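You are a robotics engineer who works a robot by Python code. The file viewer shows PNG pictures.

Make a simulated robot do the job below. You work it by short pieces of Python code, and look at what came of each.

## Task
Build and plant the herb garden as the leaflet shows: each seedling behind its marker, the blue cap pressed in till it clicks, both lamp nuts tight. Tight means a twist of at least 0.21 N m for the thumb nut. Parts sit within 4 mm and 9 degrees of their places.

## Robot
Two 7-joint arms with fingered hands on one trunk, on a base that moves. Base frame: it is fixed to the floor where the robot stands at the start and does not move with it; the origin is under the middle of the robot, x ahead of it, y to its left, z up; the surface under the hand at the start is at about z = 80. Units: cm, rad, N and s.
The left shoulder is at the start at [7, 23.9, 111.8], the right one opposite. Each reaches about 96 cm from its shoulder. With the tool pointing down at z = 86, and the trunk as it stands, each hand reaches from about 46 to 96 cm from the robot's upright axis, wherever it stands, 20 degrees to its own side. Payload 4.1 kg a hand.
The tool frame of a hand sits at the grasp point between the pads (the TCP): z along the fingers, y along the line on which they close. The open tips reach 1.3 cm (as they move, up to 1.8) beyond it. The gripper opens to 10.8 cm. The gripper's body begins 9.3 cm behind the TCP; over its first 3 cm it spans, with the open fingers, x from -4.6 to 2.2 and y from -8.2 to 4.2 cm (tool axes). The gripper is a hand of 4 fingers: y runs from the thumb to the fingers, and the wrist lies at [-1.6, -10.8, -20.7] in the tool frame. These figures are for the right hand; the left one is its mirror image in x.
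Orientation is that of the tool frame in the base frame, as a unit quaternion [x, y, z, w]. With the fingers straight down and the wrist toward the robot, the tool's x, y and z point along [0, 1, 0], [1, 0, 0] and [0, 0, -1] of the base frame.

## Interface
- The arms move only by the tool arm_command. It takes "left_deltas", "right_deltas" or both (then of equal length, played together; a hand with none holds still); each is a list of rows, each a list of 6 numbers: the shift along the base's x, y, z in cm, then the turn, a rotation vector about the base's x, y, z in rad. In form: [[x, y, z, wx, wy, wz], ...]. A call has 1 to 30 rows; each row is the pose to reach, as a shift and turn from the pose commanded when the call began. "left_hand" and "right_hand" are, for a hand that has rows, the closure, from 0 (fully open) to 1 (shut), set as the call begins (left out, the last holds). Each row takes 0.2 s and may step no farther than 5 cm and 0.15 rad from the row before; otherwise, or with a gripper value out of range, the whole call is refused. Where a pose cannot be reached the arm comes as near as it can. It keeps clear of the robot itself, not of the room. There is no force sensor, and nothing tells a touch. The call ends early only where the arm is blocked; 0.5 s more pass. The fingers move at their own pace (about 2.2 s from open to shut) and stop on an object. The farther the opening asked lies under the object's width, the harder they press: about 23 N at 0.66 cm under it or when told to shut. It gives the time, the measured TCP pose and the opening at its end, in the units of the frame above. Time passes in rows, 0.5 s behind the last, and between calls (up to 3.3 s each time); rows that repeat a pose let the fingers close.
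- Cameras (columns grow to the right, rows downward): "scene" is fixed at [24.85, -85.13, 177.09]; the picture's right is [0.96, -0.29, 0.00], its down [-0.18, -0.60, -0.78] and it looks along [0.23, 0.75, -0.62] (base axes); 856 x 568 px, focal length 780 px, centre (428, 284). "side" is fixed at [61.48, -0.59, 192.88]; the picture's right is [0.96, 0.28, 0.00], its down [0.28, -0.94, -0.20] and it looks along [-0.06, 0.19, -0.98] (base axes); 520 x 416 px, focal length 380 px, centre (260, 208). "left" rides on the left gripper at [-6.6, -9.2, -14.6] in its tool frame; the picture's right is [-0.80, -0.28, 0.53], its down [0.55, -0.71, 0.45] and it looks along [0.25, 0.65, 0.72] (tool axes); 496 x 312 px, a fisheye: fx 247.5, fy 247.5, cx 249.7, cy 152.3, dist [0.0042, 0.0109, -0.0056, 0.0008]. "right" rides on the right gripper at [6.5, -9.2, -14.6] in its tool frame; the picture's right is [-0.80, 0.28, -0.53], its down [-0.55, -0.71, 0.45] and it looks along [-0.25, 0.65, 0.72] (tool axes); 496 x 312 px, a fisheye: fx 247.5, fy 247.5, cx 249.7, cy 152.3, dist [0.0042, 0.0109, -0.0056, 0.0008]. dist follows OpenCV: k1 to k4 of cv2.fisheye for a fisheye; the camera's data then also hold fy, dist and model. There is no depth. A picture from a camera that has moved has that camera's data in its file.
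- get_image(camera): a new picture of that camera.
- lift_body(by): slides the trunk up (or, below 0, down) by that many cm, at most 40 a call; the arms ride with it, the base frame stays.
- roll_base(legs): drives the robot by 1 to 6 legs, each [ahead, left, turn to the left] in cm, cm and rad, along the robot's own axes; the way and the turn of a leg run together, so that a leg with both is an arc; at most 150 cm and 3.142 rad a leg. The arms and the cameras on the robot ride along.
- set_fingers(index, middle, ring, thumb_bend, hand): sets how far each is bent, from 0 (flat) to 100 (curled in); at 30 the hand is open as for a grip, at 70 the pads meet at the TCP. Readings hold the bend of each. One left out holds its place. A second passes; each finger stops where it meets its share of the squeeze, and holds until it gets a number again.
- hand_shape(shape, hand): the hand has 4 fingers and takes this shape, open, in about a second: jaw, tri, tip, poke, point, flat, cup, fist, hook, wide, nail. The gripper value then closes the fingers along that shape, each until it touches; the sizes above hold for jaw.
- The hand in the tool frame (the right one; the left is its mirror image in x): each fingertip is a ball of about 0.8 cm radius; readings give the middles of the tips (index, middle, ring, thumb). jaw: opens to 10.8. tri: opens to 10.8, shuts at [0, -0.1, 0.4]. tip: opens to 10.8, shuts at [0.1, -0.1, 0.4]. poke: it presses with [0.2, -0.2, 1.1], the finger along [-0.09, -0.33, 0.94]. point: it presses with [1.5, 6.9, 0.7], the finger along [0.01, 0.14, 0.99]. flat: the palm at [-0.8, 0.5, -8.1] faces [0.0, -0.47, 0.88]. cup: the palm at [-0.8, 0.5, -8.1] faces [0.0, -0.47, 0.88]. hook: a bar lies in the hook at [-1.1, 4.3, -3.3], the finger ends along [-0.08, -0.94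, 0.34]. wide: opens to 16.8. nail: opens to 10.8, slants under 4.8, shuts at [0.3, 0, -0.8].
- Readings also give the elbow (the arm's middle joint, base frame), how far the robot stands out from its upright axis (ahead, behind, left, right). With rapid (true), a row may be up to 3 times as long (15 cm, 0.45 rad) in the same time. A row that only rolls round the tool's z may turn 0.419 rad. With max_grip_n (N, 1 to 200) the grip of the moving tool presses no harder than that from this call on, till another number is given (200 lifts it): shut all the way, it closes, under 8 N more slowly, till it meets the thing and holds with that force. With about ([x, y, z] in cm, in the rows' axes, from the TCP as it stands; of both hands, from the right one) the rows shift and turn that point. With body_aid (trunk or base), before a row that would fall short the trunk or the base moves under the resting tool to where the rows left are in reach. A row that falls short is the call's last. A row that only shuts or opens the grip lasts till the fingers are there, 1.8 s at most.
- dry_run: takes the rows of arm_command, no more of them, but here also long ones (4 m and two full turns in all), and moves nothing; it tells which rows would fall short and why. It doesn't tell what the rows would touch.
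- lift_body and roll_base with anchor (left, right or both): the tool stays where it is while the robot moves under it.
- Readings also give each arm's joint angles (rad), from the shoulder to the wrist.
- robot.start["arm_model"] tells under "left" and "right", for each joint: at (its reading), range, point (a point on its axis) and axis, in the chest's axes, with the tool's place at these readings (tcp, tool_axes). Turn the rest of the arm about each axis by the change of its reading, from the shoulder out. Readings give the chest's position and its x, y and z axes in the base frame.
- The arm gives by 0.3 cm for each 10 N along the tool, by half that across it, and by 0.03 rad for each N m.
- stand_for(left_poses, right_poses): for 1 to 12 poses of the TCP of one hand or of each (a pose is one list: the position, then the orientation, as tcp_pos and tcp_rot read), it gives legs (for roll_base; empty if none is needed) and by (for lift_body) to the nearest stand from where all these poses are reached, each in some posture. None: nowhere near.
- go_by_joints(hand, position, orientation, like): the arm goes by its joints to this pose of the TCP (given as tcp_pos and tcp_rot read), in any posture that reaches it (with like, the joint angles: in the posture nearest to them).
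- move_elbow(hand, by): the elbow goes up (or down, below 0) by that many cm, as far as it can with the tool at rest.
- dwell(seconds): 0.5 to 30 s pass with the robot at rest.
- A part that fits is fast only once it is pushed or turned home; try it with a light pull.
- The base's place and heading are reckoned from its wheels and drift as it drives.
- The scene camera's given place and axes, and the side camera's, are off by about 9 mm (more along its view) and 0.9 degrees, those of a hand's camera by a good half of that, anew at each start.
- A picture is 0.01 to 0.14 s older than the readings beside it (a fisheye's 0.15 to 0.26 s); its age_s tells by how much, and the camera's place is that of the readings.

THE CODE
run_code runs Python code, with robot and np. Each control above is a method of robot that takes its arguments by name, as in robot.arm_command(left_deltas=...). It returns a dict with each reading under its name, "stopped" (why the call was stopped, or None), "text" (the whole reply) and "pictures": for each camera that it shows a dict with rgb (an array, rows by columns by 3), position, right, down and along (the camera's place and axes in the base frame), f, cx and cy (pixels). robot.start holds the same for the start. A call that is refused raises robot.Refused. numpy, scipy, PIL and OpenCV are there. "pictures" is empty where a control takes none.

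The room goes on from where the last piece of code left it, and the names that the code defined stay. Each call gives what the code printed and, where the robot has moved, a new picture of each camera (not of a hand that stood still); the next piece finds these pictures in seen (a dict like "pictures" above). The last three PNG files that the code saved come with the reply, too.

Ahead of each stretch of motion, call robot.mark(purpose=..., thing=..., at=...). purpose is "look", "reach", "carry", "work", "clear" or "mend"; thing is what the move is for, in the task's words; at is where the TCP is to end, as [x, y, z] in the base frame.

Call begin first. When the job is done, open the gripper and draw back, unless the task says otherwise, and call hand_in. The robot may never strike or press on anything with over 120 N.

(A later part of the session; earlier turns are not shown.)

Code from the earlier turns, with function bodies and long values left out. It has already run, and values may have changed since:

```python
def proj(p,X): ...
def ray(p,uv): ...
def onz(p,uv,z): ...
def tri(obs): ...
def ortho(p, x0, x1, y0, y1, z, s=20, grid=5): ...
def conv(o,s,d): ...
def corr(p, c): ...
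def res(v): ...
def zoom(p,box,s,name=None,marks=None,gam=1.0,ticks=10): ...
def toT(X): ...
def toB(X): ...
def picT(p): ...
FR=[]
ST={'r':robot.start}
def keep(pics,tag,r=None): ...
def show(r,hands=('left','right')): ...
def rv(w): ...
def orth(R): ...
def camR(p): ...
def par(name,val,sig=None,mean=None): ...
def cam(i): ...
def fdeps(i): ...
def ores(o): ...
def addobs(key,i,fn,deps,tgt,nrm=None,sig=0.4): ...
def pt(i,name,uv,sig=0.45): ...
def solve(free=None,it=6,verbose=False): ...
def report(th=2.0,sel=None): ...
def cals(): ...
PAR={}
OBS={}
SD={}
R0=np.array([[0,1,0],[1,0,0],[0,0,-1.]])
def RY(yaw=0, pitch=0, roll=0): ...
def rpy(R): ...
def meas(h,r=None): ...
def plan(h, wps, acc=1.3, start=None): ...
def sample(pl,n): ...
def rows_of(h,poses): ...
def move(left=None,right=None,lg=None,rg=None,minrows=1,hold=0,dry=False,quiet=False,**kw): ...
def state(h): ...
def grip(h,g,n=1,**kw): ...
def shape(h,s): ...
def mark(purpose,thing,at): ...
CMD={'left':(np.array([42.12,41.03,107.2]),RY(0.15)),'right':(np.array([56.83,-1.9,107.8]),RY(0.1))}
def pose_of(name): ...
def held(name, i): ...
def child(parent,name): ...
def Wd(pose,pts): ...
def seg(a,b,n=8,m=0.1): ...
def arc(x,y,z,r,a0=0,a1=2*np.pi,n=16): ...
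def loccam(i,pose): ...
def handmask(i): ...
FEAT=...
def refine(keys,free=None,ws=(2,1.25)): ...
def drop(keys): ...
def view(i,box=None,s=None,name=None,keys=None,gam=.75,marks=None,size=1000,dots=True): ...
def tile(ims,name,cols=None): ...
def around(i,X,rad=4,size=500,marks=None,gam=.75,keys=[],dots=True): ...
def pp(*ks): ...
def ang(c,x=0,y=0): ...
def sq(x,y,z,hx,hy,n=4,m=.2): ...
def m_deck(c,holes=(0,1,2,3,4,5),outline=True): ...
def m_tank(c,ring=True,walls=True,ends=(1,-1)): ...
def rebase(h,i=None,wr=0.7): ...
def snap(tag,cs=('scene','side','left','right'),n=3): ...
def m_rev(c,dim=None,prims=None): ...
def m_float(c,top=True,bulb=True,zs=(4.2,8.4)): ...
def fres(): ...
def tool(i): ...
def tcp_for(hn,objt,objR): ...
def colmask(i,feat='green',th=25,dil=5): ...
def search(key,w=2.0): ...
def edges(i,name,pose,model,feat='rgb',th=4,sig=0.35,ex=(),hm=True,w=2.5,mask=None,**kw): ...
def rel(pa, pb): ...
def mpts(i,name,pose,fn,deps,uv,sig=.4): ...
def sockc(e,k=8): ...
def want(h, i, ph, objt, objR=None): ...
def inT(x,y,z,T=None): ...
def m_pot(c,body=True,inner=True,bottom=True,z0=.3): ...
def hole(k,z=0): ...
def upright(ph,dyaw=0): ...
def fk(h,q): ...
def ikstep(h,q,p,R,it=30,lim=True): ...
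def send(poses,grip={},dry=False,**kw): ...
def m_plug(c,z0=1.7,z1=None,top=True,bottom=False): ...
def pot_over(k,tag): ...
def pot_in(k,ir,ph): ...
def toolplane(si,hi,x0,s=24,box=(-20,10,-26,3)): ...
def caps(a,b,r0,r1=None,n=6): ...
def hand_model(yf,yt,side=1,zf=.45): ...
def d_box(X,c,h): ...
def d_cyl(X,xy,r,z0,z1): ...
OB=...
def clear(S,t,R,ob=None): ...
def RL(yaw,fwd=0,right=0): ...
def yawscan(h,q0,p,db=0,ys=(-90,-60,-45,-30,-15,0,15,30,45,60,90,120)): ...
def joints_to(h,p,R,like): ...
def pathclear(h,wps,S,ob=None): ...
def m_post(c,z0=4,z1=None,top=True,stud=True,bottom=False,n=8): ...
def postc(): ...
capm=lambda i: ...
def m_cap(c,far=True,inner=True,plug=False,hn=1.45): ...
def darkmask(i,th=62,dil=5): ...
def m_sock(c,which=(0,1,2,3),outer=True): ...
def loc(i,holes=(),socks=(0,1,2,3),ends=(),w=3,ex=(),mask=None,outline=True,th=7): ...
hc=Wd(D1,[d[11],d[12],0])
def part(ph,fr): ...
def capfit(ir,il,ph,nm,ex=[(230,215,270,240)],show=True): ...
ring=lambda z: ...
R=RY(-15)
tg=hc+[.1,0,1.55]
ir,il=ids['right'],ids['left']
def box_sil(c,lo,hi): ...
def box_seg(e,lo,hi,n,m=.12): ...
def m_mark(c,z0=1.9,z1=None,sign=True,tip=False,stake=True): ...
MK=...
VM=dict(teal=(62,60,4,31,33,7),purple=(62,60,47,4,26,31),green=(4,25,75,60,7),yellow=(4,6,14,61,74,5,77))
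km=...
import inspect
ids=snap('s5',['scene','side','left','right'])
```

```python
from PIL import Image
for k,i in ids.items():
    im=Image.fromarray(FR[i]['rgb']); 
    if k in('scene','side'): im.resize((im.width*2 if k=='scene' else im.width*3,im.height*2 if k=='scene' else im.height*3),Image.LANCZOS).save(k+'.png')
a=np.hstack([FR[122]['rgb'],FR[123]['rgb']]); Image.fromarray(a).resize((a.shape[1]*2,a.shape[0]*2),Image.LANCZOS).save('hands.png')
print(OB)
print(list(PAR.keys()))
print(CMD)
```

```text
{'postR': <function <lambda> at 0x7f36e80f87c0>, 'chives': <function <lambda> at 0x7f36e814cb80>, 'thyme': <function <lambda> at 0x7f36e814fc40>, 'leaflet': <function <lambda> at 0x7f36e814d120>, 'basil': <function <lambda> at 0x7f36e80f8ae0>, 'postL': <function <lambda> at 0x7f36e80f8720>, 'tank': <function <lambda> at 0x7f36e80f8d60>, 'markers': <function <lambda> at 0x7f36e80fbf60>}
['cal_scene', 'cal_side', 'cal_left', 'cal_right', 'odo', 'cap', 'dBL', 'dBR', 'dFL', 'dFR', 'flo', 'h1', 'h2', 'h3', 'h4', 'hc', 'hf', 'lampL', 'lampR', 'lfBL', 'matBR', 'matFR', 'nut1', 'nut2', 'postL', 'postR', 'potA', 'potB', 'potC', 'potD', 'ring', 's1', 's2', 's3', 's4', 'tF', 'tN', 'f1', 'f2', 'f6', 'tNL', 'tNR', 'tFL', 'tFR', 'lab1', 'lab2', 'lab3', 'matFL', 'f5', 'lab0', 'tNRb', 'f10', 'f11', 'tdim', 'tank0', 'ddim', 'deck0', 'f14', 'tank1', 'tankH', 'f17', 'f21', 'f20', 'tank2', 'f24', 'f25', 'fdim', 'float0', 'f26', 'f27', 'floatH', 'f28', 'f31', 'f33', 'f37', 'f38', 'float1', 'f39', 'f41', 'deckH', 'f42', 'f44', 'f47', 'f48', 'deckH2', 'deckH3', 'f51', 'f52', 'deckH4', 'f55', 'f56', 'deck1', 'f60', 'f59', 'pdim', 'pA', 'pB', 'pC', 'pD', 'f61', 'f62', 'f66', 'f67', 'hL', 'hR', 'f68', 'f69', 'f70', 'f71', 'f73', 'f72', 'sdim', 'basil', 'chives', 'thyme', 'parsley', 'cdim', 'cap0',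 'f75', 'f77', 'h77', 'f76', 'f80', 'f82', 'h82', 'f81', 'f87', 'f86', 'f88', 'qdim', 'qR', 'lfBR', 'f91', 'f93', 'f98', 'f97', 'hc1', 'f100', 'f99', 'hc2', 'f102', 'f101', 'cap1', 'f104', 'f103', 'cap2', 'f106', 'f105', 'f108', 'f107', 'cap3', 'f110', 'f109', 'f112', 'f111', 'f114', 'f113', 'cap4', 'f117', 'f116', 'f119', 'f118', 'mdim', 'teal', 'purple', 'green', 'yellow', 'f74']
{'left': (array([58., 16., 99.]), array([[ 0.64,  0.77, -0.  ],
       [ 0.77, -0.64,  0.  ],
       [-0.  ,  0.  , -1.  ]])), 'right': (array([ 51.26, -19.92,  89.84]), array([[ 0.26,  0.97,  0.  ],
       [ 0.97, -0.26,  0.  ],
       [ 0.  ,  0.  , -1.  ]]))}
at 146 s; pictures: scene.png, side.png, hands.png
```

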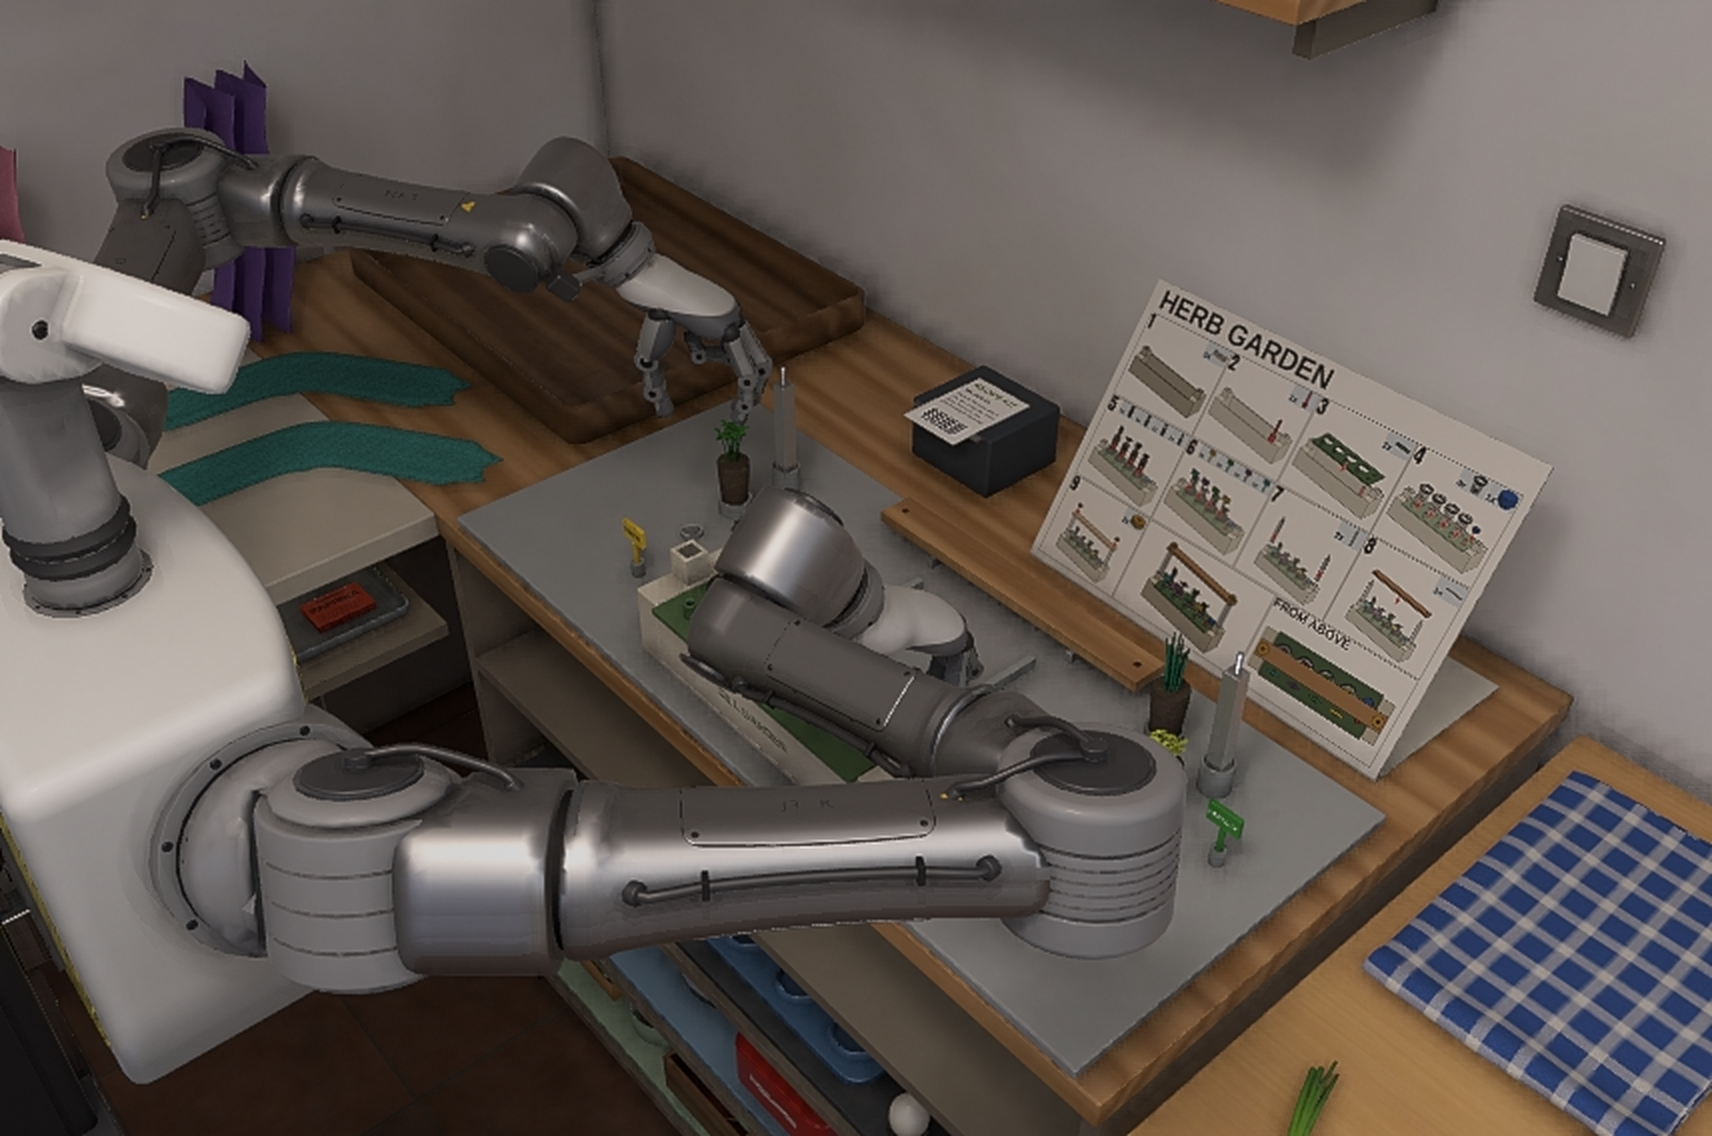

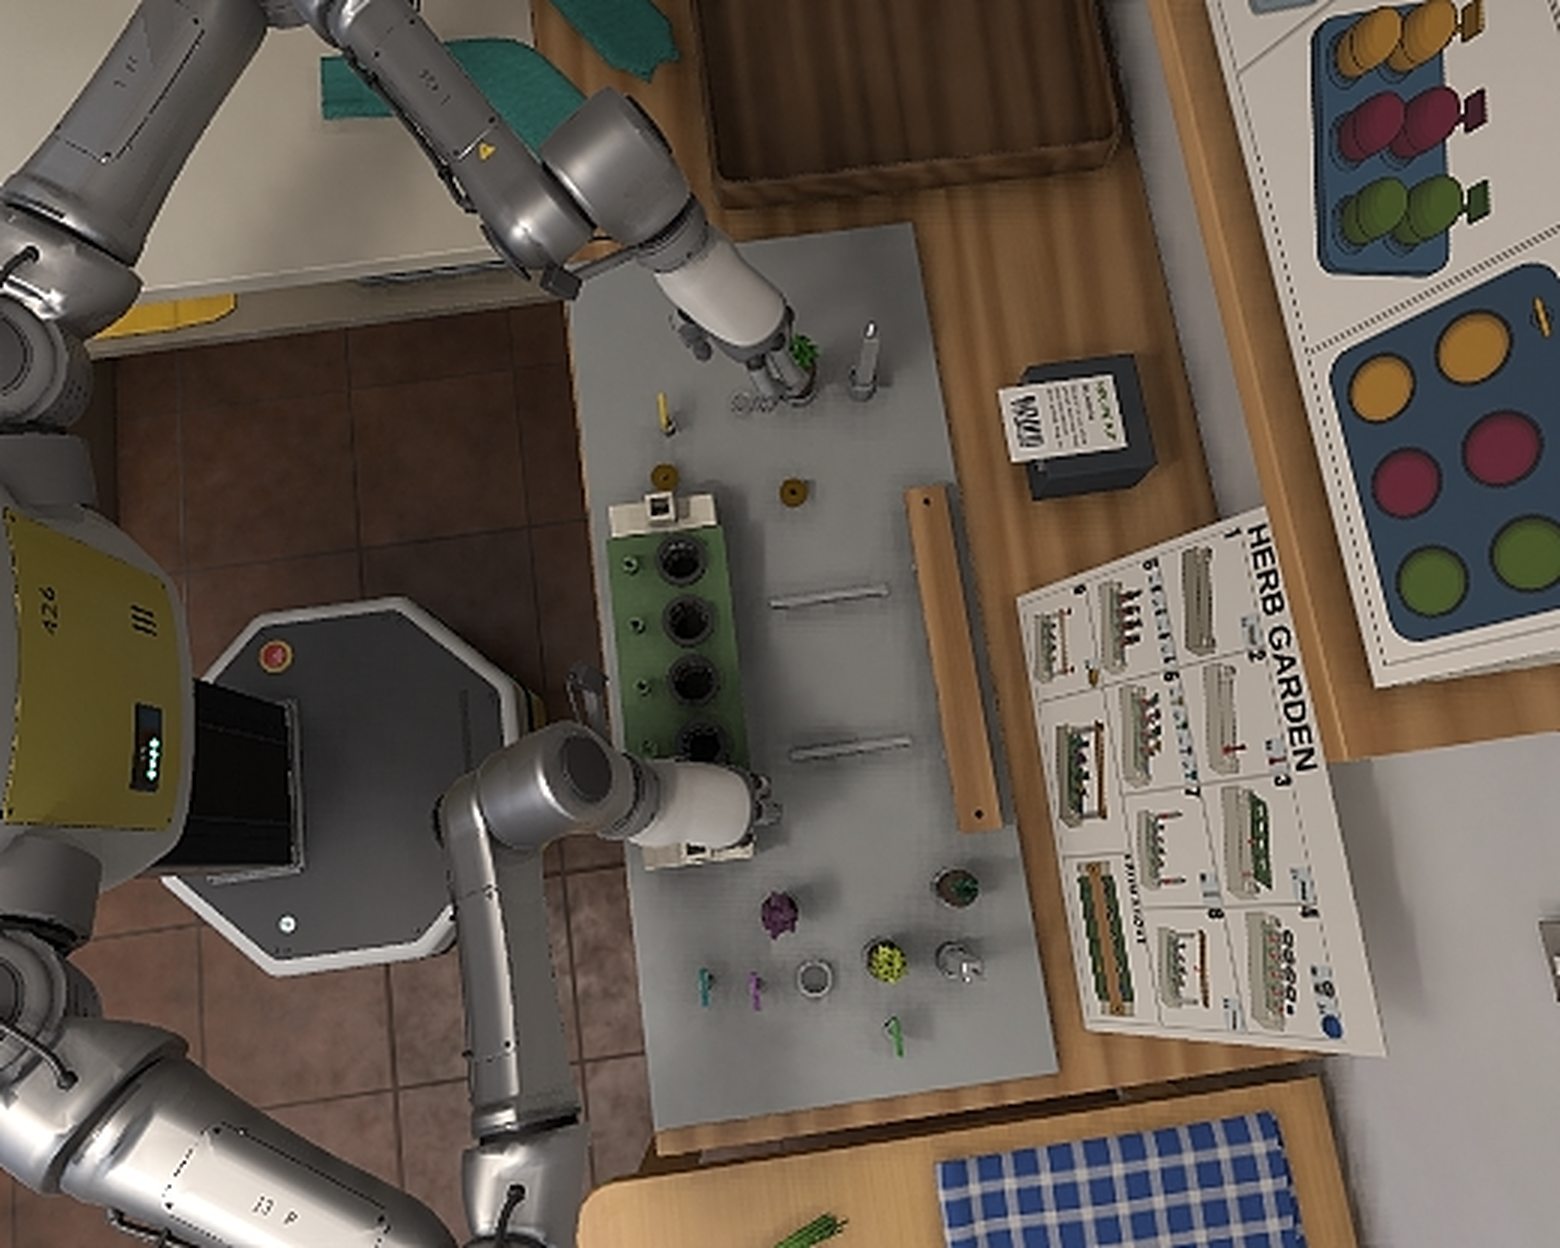

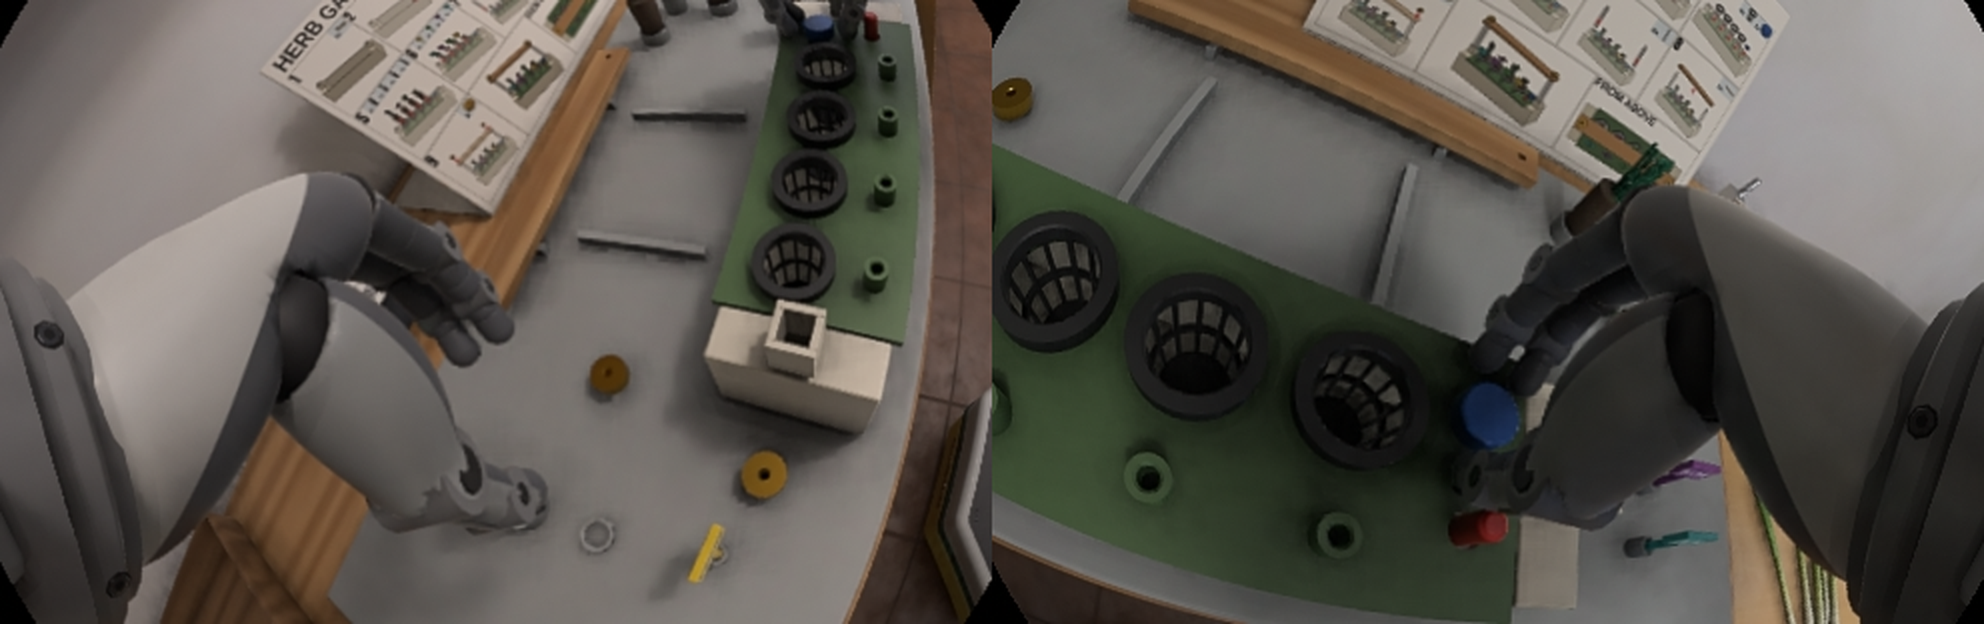

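```python
SR=hand_model(2.9+.4,-2.9,1); SL=hand_model(2.9+.4,-2.9,-1)
print(type(SR),np.shape(SR))
print(np.round(SR,1)[:60])
for y in (-30,-15,0,15,30): print('chives',y,clear(SR,np.array([72.08,-30.87,87.4]),RY(y)))
for y in (-120,-105,-90,-75,-60,-45,-30,0,30,45): print('parsley',y,clear(SL,np.array([64.59,21.15,87.4]),RY(y)))
print(ST['r'].keys())
```

```text
<class 'numpy.ndarray'> (232, 4)
[[  1.6  -6.1 -14.6   0.4]
 [  1.5  -6.7 -14.2   0.4]
 [  1.3  -7.2 -13.8   0.4]
 [  0.9  -7.7 -13.4   0.4]
 [  0.4  -8.1 -13.1   0.4]
 [ -0.2  -8.4 -12.9   0.4]
 [ -0.9  -8.6 -12.7   0.4]
 [ -1.6  -8.7 -12.7   0.4]
 [ -2.3  -8.6 -12.7   0.4]
 [ -3.   -8.4 -12.9   0.4]
 [ -3.6  -8.1 -13.1   0.4]
 [ -4.1  -7.7 -13.4   0.4]
 [ -4.5  -7.2 -13.8   0.4]
 [ -4.7  -6.7 -14.2   0.4]
 [ -4.8  -6.1 -14.6   0.4]
 [ -4.7  -5.6 -15.1   0.4]
 [ -4.5  -5.  -15.5   0.4]
 [ -4.1  -4.6 -15.8   0.4]
 [ -3.6  -4.2 -16.1   0.4]
 [ -3.   -3.9 -16.4   0.4]
 [ -2.3  -3.7 -16.5   0.4]
 [ -1.6  -3.6 -16.6   0.4]
 [ -0.9  -3.7 -16.5   0.4]
 [ -0.2  -3.9 -16.4   0.4]
 [  0.4  -4.2 -16.1   0.4]
 [  0.9  -4.6 -15.8   0.4]
 [  1.3  -5.  -15.5   0.4]
 [  1.5  -5.6 -15.1   0.4]
 [  1.6  -6.9 -15.6   0.4]
 [  1.5  -7.4 -15.1   0.4]
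 [  1.3  -8.  -14.7   0.4]
 [  0.9  -8.5 -14.4   0.4]
 [  0.4  -8.9 -14.1   0.4]
 [ -0.2  -9.2 -13.8   0.4]
 [ -0.9  -9.4 -13.7   0.4]
 [ -1.6  -9.4 -13.6   0.4]
 [ -2.3  -9.4 -13.7   0.4]
 [ -3.   -9.2 -13.8   0.4]
 [ -3.6  -8.9 -14.1   0.4]
 [ -4.1  -8.5 -14.4   0.4]
 [ -4.5  -8.  -14.7   0.4]
 [ -4.7  -7.4 -15.1   0.4]
 [ -4.8  -6.9 -15.6   0.4]
 [ -4.7  -6.3 -16.    0.4]
 [ -4.5  -5.8 -16.4   0.4]
 [ -4.1  -5.3 -16.8   0.4]
 [ -3.6  -4.9 -17.1   0.4]
 [ -3.   -4.6 -17.3   0.4]
 [ -2.3  -4.4 -17.5   0.4]
 [ -1.6  -4.3 -17.5   0.4]
 [ -0.9  -4.4 -17.5   0.4]
 [ -0.2  -4.6 -17.3   0.4]
 [  0.4  -4.9 -17.1   0.4]
 [  0.9  -5.3 -16.8   0.4]
 [  1.3  -5.8 -16.4   0.4]
 [  1.5  -6.3 -16.    0.4]
 [  1.7  -7.7 -16.7   0.4]
 [  1.6  -8.3 -16.2   0.4]
 [  1.4  -8.9 -15.8   0.4]
 [  1.   -9.4 -15.4   0.4]]
chives -30 {'postR': 0.8, 'chives': 0.4, 'thyme': 4.1, 'leaflet': 8.7, 'basil': 8.5, 'postL': 38.5, 'tank': 12.5, 'markers': 9.7}
chives -15 {'postR': 1.4, 'chives': 0.4, 'thyme': 3.8, 'leaflet': 8.6, 'basil': 8.0, 'postL': 40.7, 'tank': 12.6, 'markers': 9.9}
chives 0 {'postR': 1.6, 'chives': 0.4, 'thyme': 2.7, 'leaflet': 8.7, 'basil': 8.0, 'postL': 43.5, 'tank': 13.0, 'markers': 9.3}
chives 15 {'postR': 1.4, 'chives': 0.5, 'thyme': 1.8, 'leaflet': 8.6, 'basil': 8.4, 'postL': 46.7, 'tank': 13.8, 'markers': 8.4}
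chives 30 {'postR': 1.0, 'chives': 0.5, 'thyme': 1.5, 'leaflet': 8.7, 'basil': 9.2, 'postL': 46.6, 'tank': 14.3, 'markers': 7.7}
parsley -120 {'postR': 52.8, 'chives': 45.9, 'thyme': 50.3, 'leaflet': 17.1, 'basil': 44.8, 'postL': 1.3, 'tank': 10.3, 'markers': 52.7}
parsley -105 {'postR': 52.6, 'chives': 45.5, 'thyme': 50.1, 'leaflet': 17.7, 'basil': 44.8, 'postL': 1.5, 'tank': 10.4, 'markers': 52.8}
parsley -90 {'postR': 52.6, 'chives': 45.5, 'thyme': 50.2, 'leaflet': 17.7, 'basil': 44.8, 'postL': 1.4, 'tank': 10.9, 'markers': 52.7}
parsley -75 {'postR': 52.6, 'chives': 45.5, 'thyme': 50.1, 'leaflet': 17.0, 'basil': 44.9, 'postL': 0.8, 'tank': 11.6, 'markers': 52.9}
parsley -60 {'postR': 52.6, 'chives': 45.5, 'thyme': 50.3, 'leaflet': 16.3, 'basil': 45.2, 'postL': 0.4, 'tank': 12.6, 'markers': 53.3}
parsley -45 {'postR': 53.0, 'chives': 45.8, 'thyme': 50.7, 'leaflet': 15.7, 'basil': 45.8, 'postL': 0.4, 'tank': 13.6, 'markers': 54.0}
parsley -30 {'postR': 53.6, 'chives': 46.4, 'thyme': 51.4, 'leaflet': 15.2, 'basil': 46.7, 'postL': 0.4, 'tank': 14.7, 'markers': 54.8}
parsley 0 {'postR': 52.1, 'chives': 46.2, 'thyme': 49.3, 'leaflet': 15.2, 'basil': 42.2, 'postL': 0.3, 'tank': 12.2, 'markers': 49.9}
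parsley 30 {'postR': 46.5, 'chives': 40.5, 'thyme': 44.3, 'leaflet': 15.2, 'basil': 38.0, 'postL': 0.5, 'tank': 10.9, 'markers': 46.5}
parsley 45 {'postR': 44.8, 'chives': 38.6, 'thyme': 43.0, 'leaflet': 15.7, 'basil': 37.3, 'postL': 1.5, 'tank': 10.3, 'markers': 46.3}
dict_keys(['stopped', 'text', 'time', 'left_tcp_pos', 'left_tcp_rot', 'left_opening', 'left_shape', 'left_bend', 'left_fingertips', 'left_joint angles', 'left_elbow', 'right_tcp_pos', 'right_tcp_rot', 'right_opening', 'right_shape', 'right_bend', 'right_fingertips', 'right_joint angles', 'right_elbow', "right joints allow a turn about the tool's z of", 'trunk travel left (down, up)', 'robot x, y, heading', 'stands out', 'chest position', 'chest axes', 'pictures'])
at 146 s; pictures: none, as the robot has not moved
```

```python
ch=PAR['chives'][:3].copy(); pa=PAR['parsley'][:3].copy(); print(ch,pa)
CMD['right']=(np.array([51.3,-20.0,89.8]),CMD['right'][1])
wR=[((51.4,-20.1,95.5),-15,2.5,2.0),((ch[0]-2.0,ch[1]+1.2,97.2),-2,3.6,2.0),((ch[0],ch[1],95.8),0,2.0,0)]
wL=[((pa[0]-1.5,pa[1],98.0),-95,2.0,1.5),((pa[0],pa[1],94.5),-100,1.5,0)]
S0=hand_model(2.2+.4,-2.2,1)
try:
    print(pathclear('right',wR,S0)); print(pathclear('left',wL,SL))
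except Exception as e: print('err',e)
print(move(left=wL,right=wR,dry=True))
```

```text
[ 72.05 -30.87  81.28] [64.59 21.15 81.26]
{'postR': 4.6, 'chives': 1.2, 'thyme': 6.4, 'leaflet': 13.4, 'basil': 4.8, 'postL': 40.6, 'tank': 0.2, 'markers': 12.9}
{'postR': 49.3, 'chives': 42.9, 'thyme': 46.9, 'leaflet': 21.4, 'basil': 40.9, 'postL': 3.6, 'tank': 11.4, 'markers': 49.4}
19 rows: every row is in reach
left fingertips at the last pose, as now bent (base frame): [[50.1, 41.9, 93.9], [51.9, 42.5, 94.0], [52.6, 46.9, 100.4], [49.6, 49.0, 94.1]]
right fingertips at the last pose, as now bent (base frame): [[80.2, 3.0, 95.3], [81.0, 1.2, 95.4], [78.8, -1.7, 101.8], [76.2, -0.1, 95.5]]
{'stopped': None, 'text': 'every row is in reach\nleft fingertips at the last pose, as now bent (base frame): [[50.1, 41.9, 93.9], [51.9, 42.5, 94.0], [52.6, 46.9, 100.4], [49.6, 49.0, 94.1]]\nright fingertips at the last pose, as now bent (base frame): [[80.2, 3.0, 95.3], [81.0, 1.2, 95.4], [78.8, -1.7, 101.8], [76.2, -0.1, 95.5]]', 'every row is in reach': '', 'left fingertips at the last pose, as now bent (base frame)': [[50.1, 41.9, 93.9], [51.9, 42.5, 94.0], [52.6, 46.9, 100.4], [49.6, 49.0, 94.1]], 'right fingertips at the last pose, as now bent (base frame)': [[80.2, 3.0, 95.3], [81.0, 1.2, 95.4], [78.8, -1.7, 101.8], [76.2, -0.1, 95.5]], 'pictures': {}}
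at 146 s; pictures: scene, side
```

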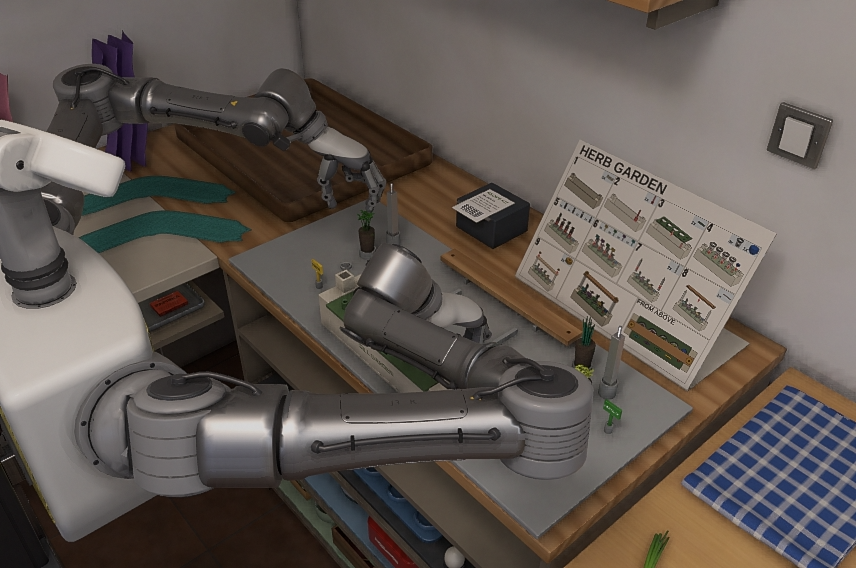

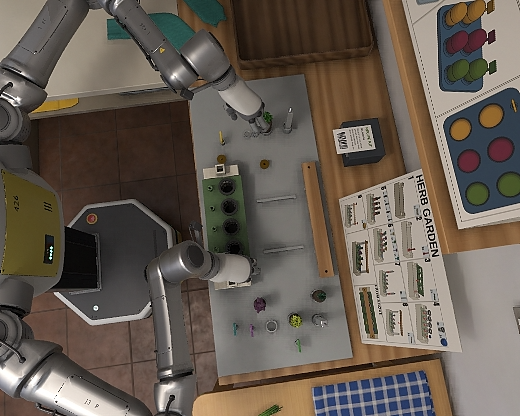

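```python
mark('reach','chives and parsley seedlings',(ch[0],ch[1],87.4))
move(left=wL,right=wR)
ids=snap('hov',['scene','side','left','right'])
iL,iR=ids['left'],ids['right']
print(tool(iL)[0],tool(iR)[0])
tile([around(iR,ch+[0,0,5],7,700,marks=None),around(iL,pa+[0,0,5],7,700)],'a.png',2)
```

```text
19 rows
left at [64.3  21.15 94.29] rpy [ -0.13  -0.1  -99.99] err [-0.28  0.   -0.21] [-0.08  0.14  0.01] open 5.42 bend [50.0, 50.0, 95.0, 51.0] t 150.6
right at [ 72.14 -30.88  95.66] rpy [-0.13  0.19 -0.33] err [ 0.09 -0.01 -0.14] [-0.12  0.19 -0.33] open 3.1 bend [57.0, 58.0, 95.0, 59.0] t 150.6
hov {'scene': 124, 'side': 125, 'left': 126, 'right': 127}
[64.38 21.25 94.26] [ 72.12 -30.88  95.69]
at 151 s; pictures: scene, right, left, side, a.png
```

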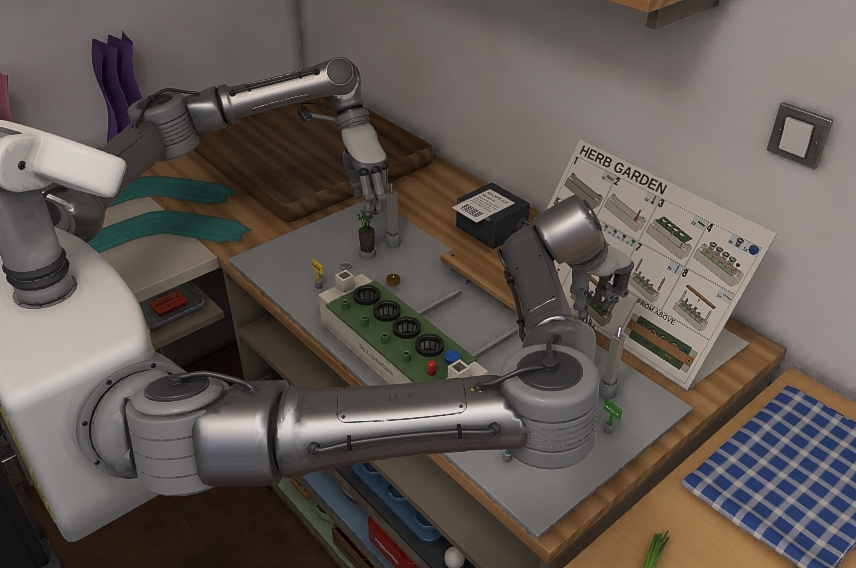

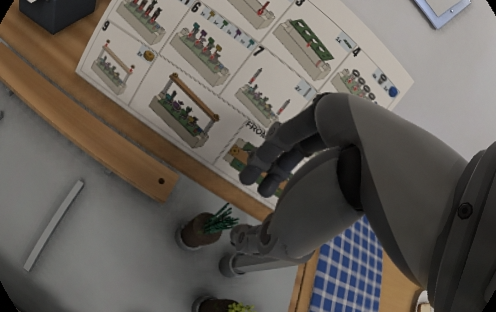

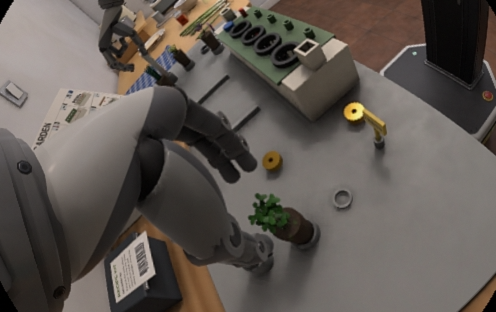

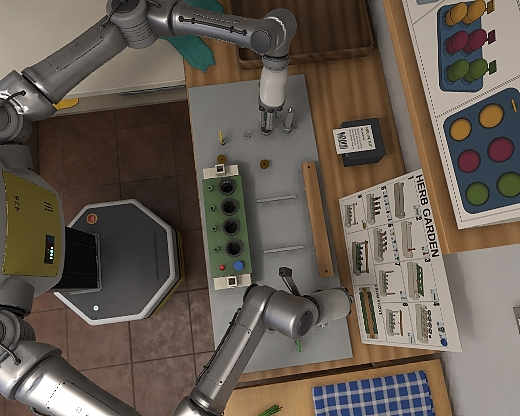

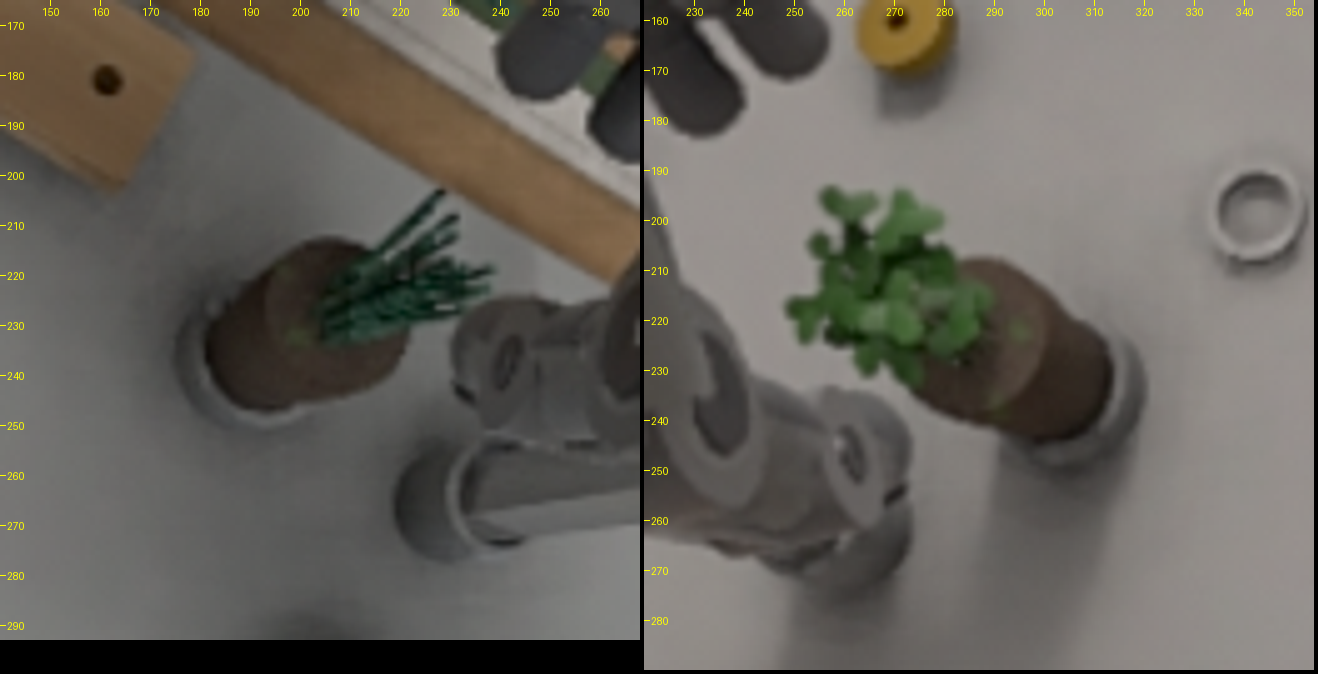

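```python
kR=[edges(iR,'chives',pose_of('chives'),m_plug,feat='brown',w=3,z0=1.9)]
kL=[edges(iL,'parsley',pose_of('parsley'),m_plug,feat='brown',w=3,z0=1.9)]
print(refine(kR,['f%d'%iR]),tool(iR)[0],PAR['f%d'%iR])
kL2=loc(iL,socks=(),ends=(1,),mask=darkmask(iL))
print(refine(kL+kL2,['f%d'%iL,'parsley']),tool(iL)[0],PAR['f%d'%iL],PAR['parsley'])
tile([around(iR,ch+[0,0,5],5,600,keys=kR),around(iL,pa+[0,0,5],5,600,keys=kL),around(iL,np.array([49,0,88]),14,600,keys=kL2),around(iR,np.array([86,-25,88.]),12,600)],'a.png',2)
```

```text
0.9948613871575945 [ 72.18 -30.91  95.67] [ 0.06 -0.03 -0.02 -0.   -0.   -0.  ]
loc 126 left rms 0.84 tool [64.35 21.21 94.35] corr [-0.03 -0.04  0.09] sd [0.02 0.02 0.03]
0.9153580581548136 [64.36 21.21 94.36] [-0.02 -0.04  0.09 -0.    0.    0.01] [64.6  21.19 81.26 -0.   -0.   -0.  ]
at 151 s; pictures: a.png
```

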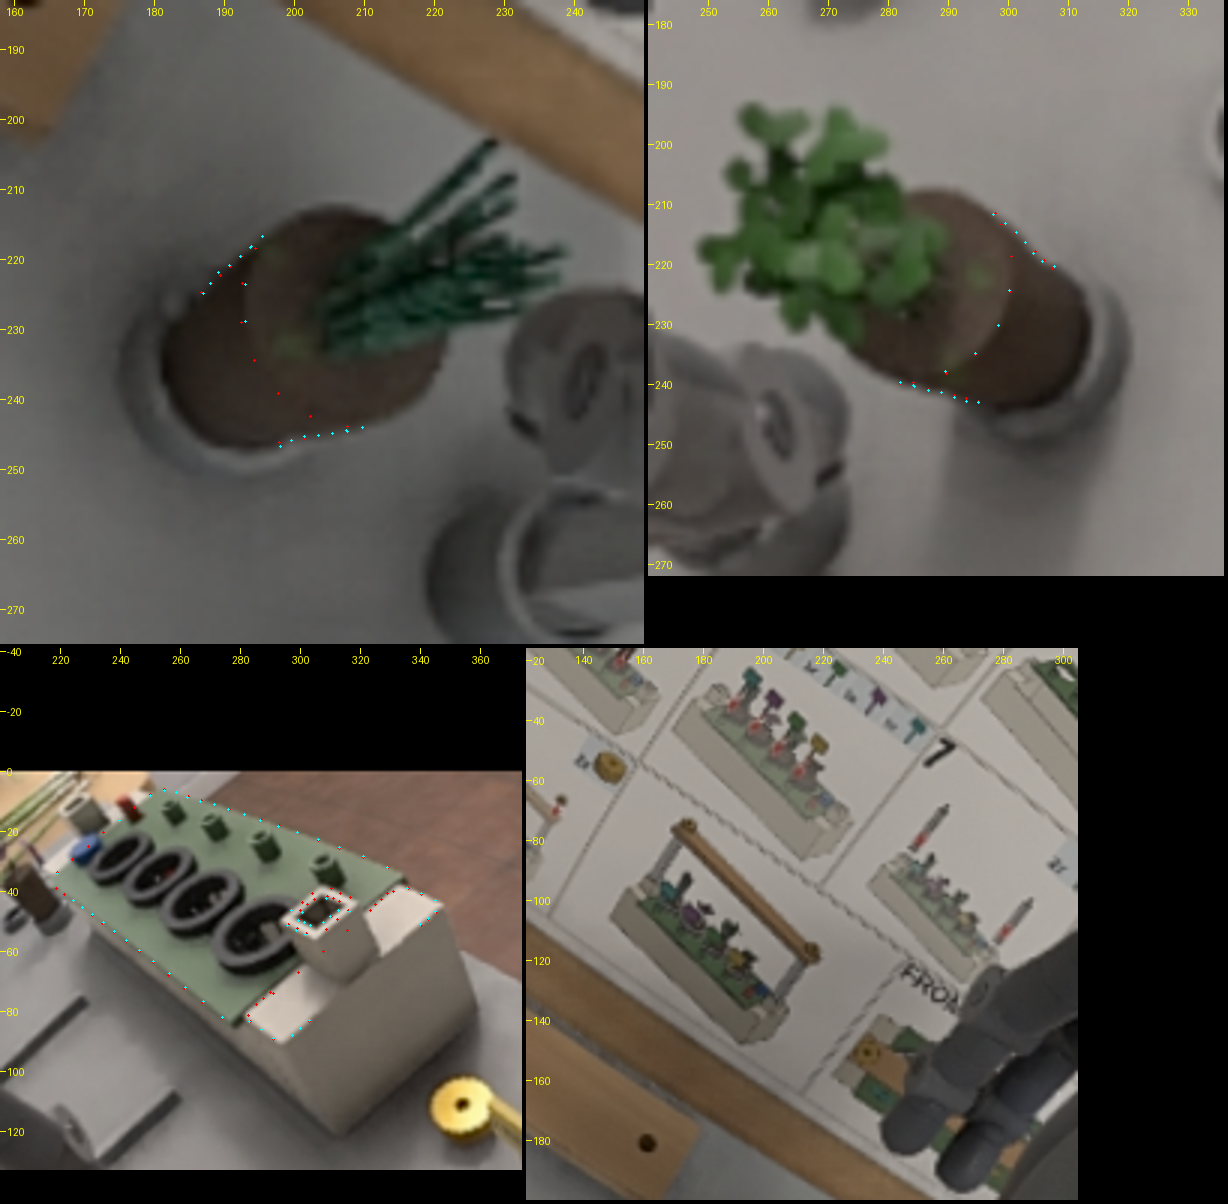

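```python
def offs(yaw,d=(-0.1,-0.05)):
    a=np.radians(yaw); return -np.array([np.cos(a)*d[0]-np.sin(a)*d[1],np.sin(a)*d[0]+np.cos(a)*d[1],0])
rebase('right',iR); rebase('left',iL)
pa=PAR['parsley'][:3].copy()
tR=np.array([ch[0],ch[1],87.25])+offs(0,(-0.1,0)); tL=np.array([pa[0],pa[1],87.25])+offs(-100,(-0.1,0))
mark('reach','chives and parsley seedlings',tR)
move(right=[(tR+[0,0,5],0,1.2,1.0),(tR,0,1.5,0)],left=[(tL+[0,0,4.5],-100,1.2,1.0),(tL,-100,1.5,0)],rg=1-4.5/10.8,lg=1-4.6/10.8)
ids=snap('low',['left','right']); iL,iR=ids['left'],ids['right']
kR=[edges(iR,'chives',pose_of('chives'),m_plug,feat='brown',w=3,z0=1.9)]
kL=[edges(iL,'parsley',pose_of('parsley'),m_plug,feat='brown',w=3,z0=1.9)]
print(refine(kR,['f%d'%iR]),tool(iR)[0],tR); print(refine(kL,['f%d'%iL]),tool(iL)[0],tL)
tile([around(iR,ch+[0,0,5],6,700,keys=kR),around(iL,pa+[0,0,5],6,700,keys=kL)],'a.png',2)
```

```text
rebase right [ 0.14 -0.04 -0.13] [-0.27  0.14 -0.3 ]
rebase left [-0.23  0.06 -0.14] [-0.31  0.12  0.27]
7 rows
left at [64.56 21.13 87.33] rpy [   0.15    0.33 -100.22] err [-0.02  0.04  0.08] [ 0.3  -0.21 -0.22] open 4.64 bend [53.0, 53.0, 95.0, 53.0] t 153.0
right at [ 72.08 -30.91  87.51] rpy [ 0.16 -0.03  0.24] err [-0.07 -0.04  0.26] [ 0.16 -0.03  0.24] open 4.13 bend [53.0, 54.0, 95.0, 54.0] t 153.0
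low {'left': 128, 'right': 129}
0.679411637726205 [ 72.1  -30.94  87.49] [ 72.15 -30.87  87.25]
1.312864619723861 [64.57 21.16 87.25] [64.58 21.09 87.25]
at 153 s; pictures: scene, right, left, side, a.png
```

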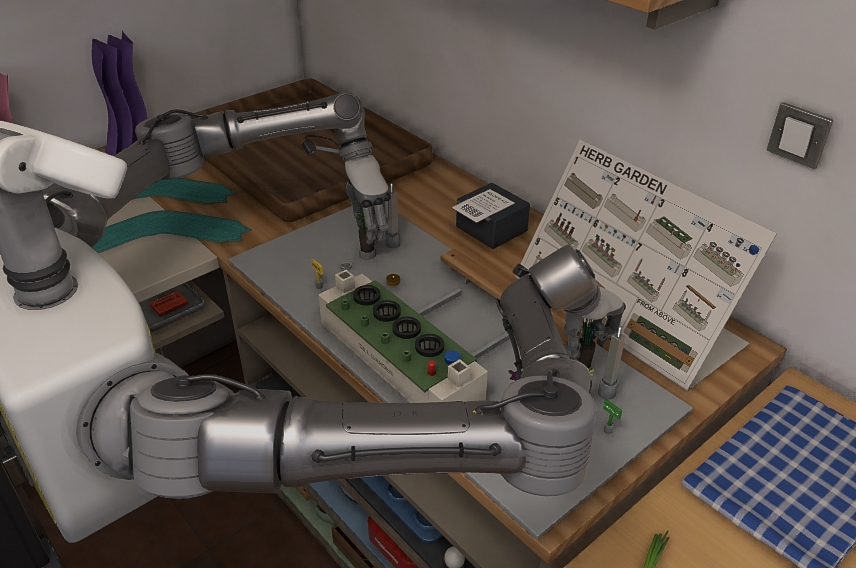

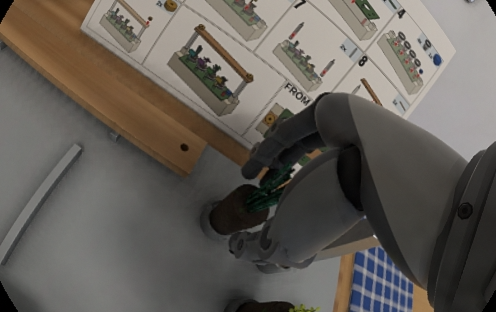

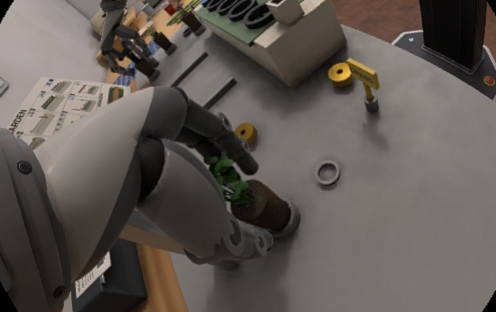

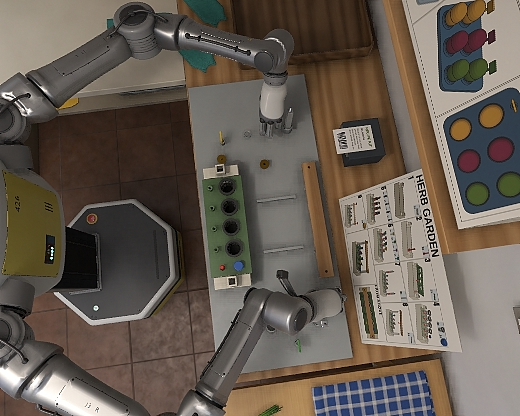

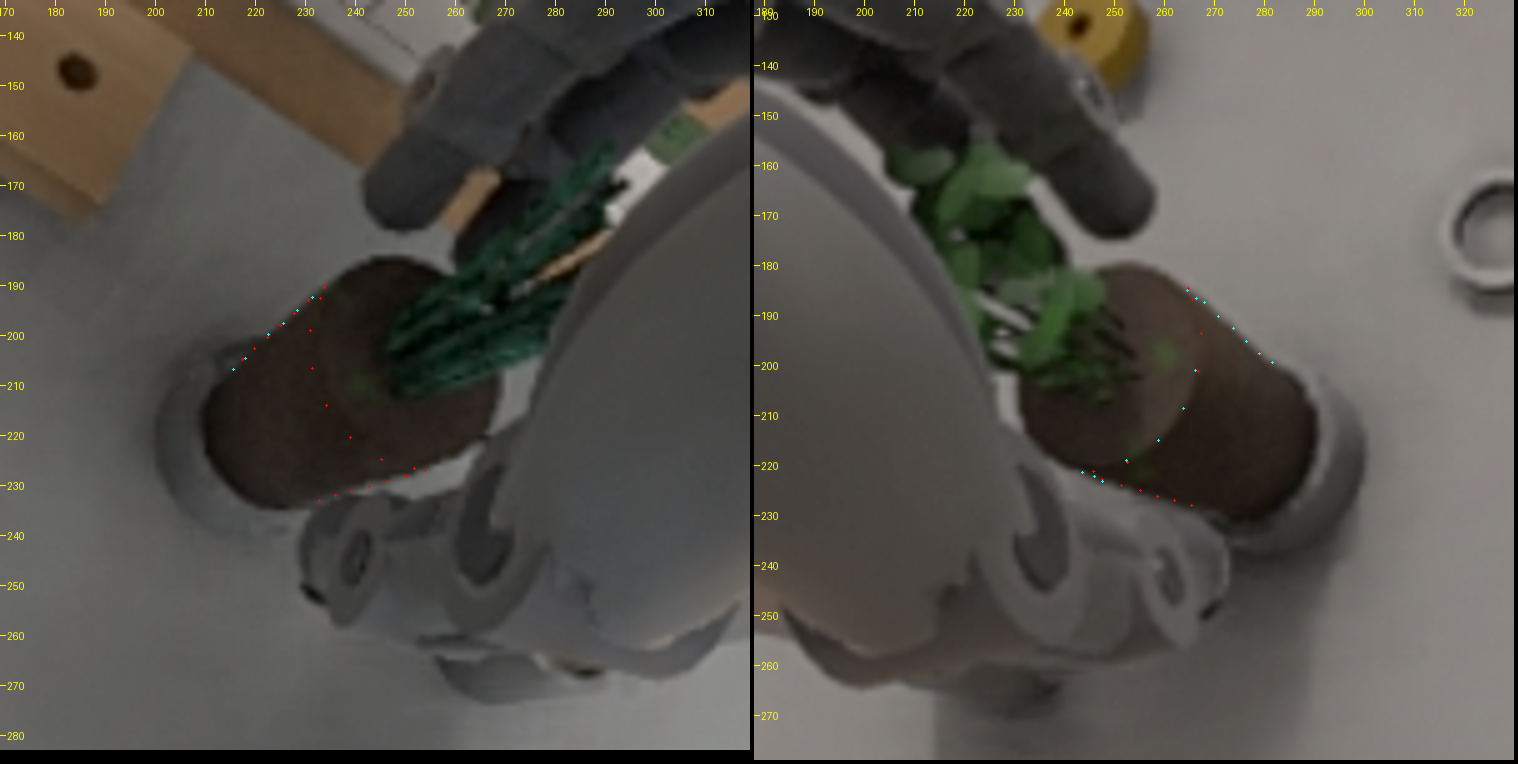

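```python
pR=CMD['right'][0]+[0.03,0.05,-0.27]
r=send({'right':[(pR,CMD['right'][1])]*3,'left':[CMD['left']]*3},{'right':1,'left':1},max_grip_n=9)
state('right'); state('left')
ids=snap('grip',['left','right']); iL,iR=ids['left'],ids['right']
print(r['right_fingertips'],r['left_fingertips'])
def hold_fit(i,name,src,model,feat,w=3,sig=(.3,.3,.15,.08,.08,.02),**kw):
    # create a held pose from a world pose 'src' (fn) and refine it in frame i
    t,R=tool(i); Ru=R@R0.T; ot,oR=src()
    v=np.r_[Ru.T@(ot-t),0,0,0]; M=Ru.T@oR; z=M[:,2]; a=np.cross([0,0,1.],z); v[3:5]=a[:2]; Mz=rv([v[3],v[4],0]).T@M; v[5]=np.arctan2(Mz[1,0],Mz[0,0])
    par(name,v,list(sig)); ph=held(name,i); print('init check',ph()[0]-ot)
    k=[edges(i,name,ph,model,feat=feat,w=w,**kw)]
    e=refine(k,[name]); print(name,'rms %.2f'%e,PAR[name][:3],np.degrees(PAR[name][3:]),'sd',SD[name][:3],np.degrees(SD[name][3:]))
    return ph,k
phR,kR=hold_fit(iR,'hch',pose_of('chives'),m_plug,'brown',z0=1.9)
phL,kL=hold_fit(iL,'hpa',pose_of('parsley'),m_plug,'brown',z0=1.9)
tile([around(iR,ch+[0,0,5],6,700,keys=kR),around(iL,pa+[0,0,5],6,700,keys=kL)],'a.png',2)
```

```text
right at [ 72.02 -30.98  87.22] rpy [ 0.16 -0.03  0.24] err [-0.16 -0.16  0.24] [ 0.16 -0.03  0.24] open 2.38 bend [60.0, 60.0, 96.0, 60.0] t 154.2
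left at [64.56 21.11 87.35] rpy [   0.15    0.33 -100.22] err [-0.02  0.02  0.1 ] [ 0.3  -0.21 -0.22] open 2.75 bend [60.0, 61.0, 95.0, 59.0] t 154.2
grip {'left': 130, 'right': 131}
[[1.06, 1.97, 0.47], [-0.96, 2.1, 0.37], [-2.72, -0.84, -6.08], [-0.13, -2.21, 0.33]] [[-0.99, 2.2, 0.38], [0.93, 2.0, 0.41], [2.71, -0.79, -5.94], [0.24, -2.41, 0.22]]
init check [ 0. -0.  0.]
hch rms 0.58 [ 0.02  0.05 -5.91] [ 0.23 -1.16 -0.2 ] sd [0.24 0.12 0.15] [1.07 2.27 1.15]
init check [0. 0. 0.]
hpa rms 0.66 [ 0.02 -0.07 -6.03] [ -1.19  -0.46 100.19] sd [0.25 0.11 0.15] [0.98 2.09 1.15]
at 154 s; pictures: scene, right, left, side, a.png
```

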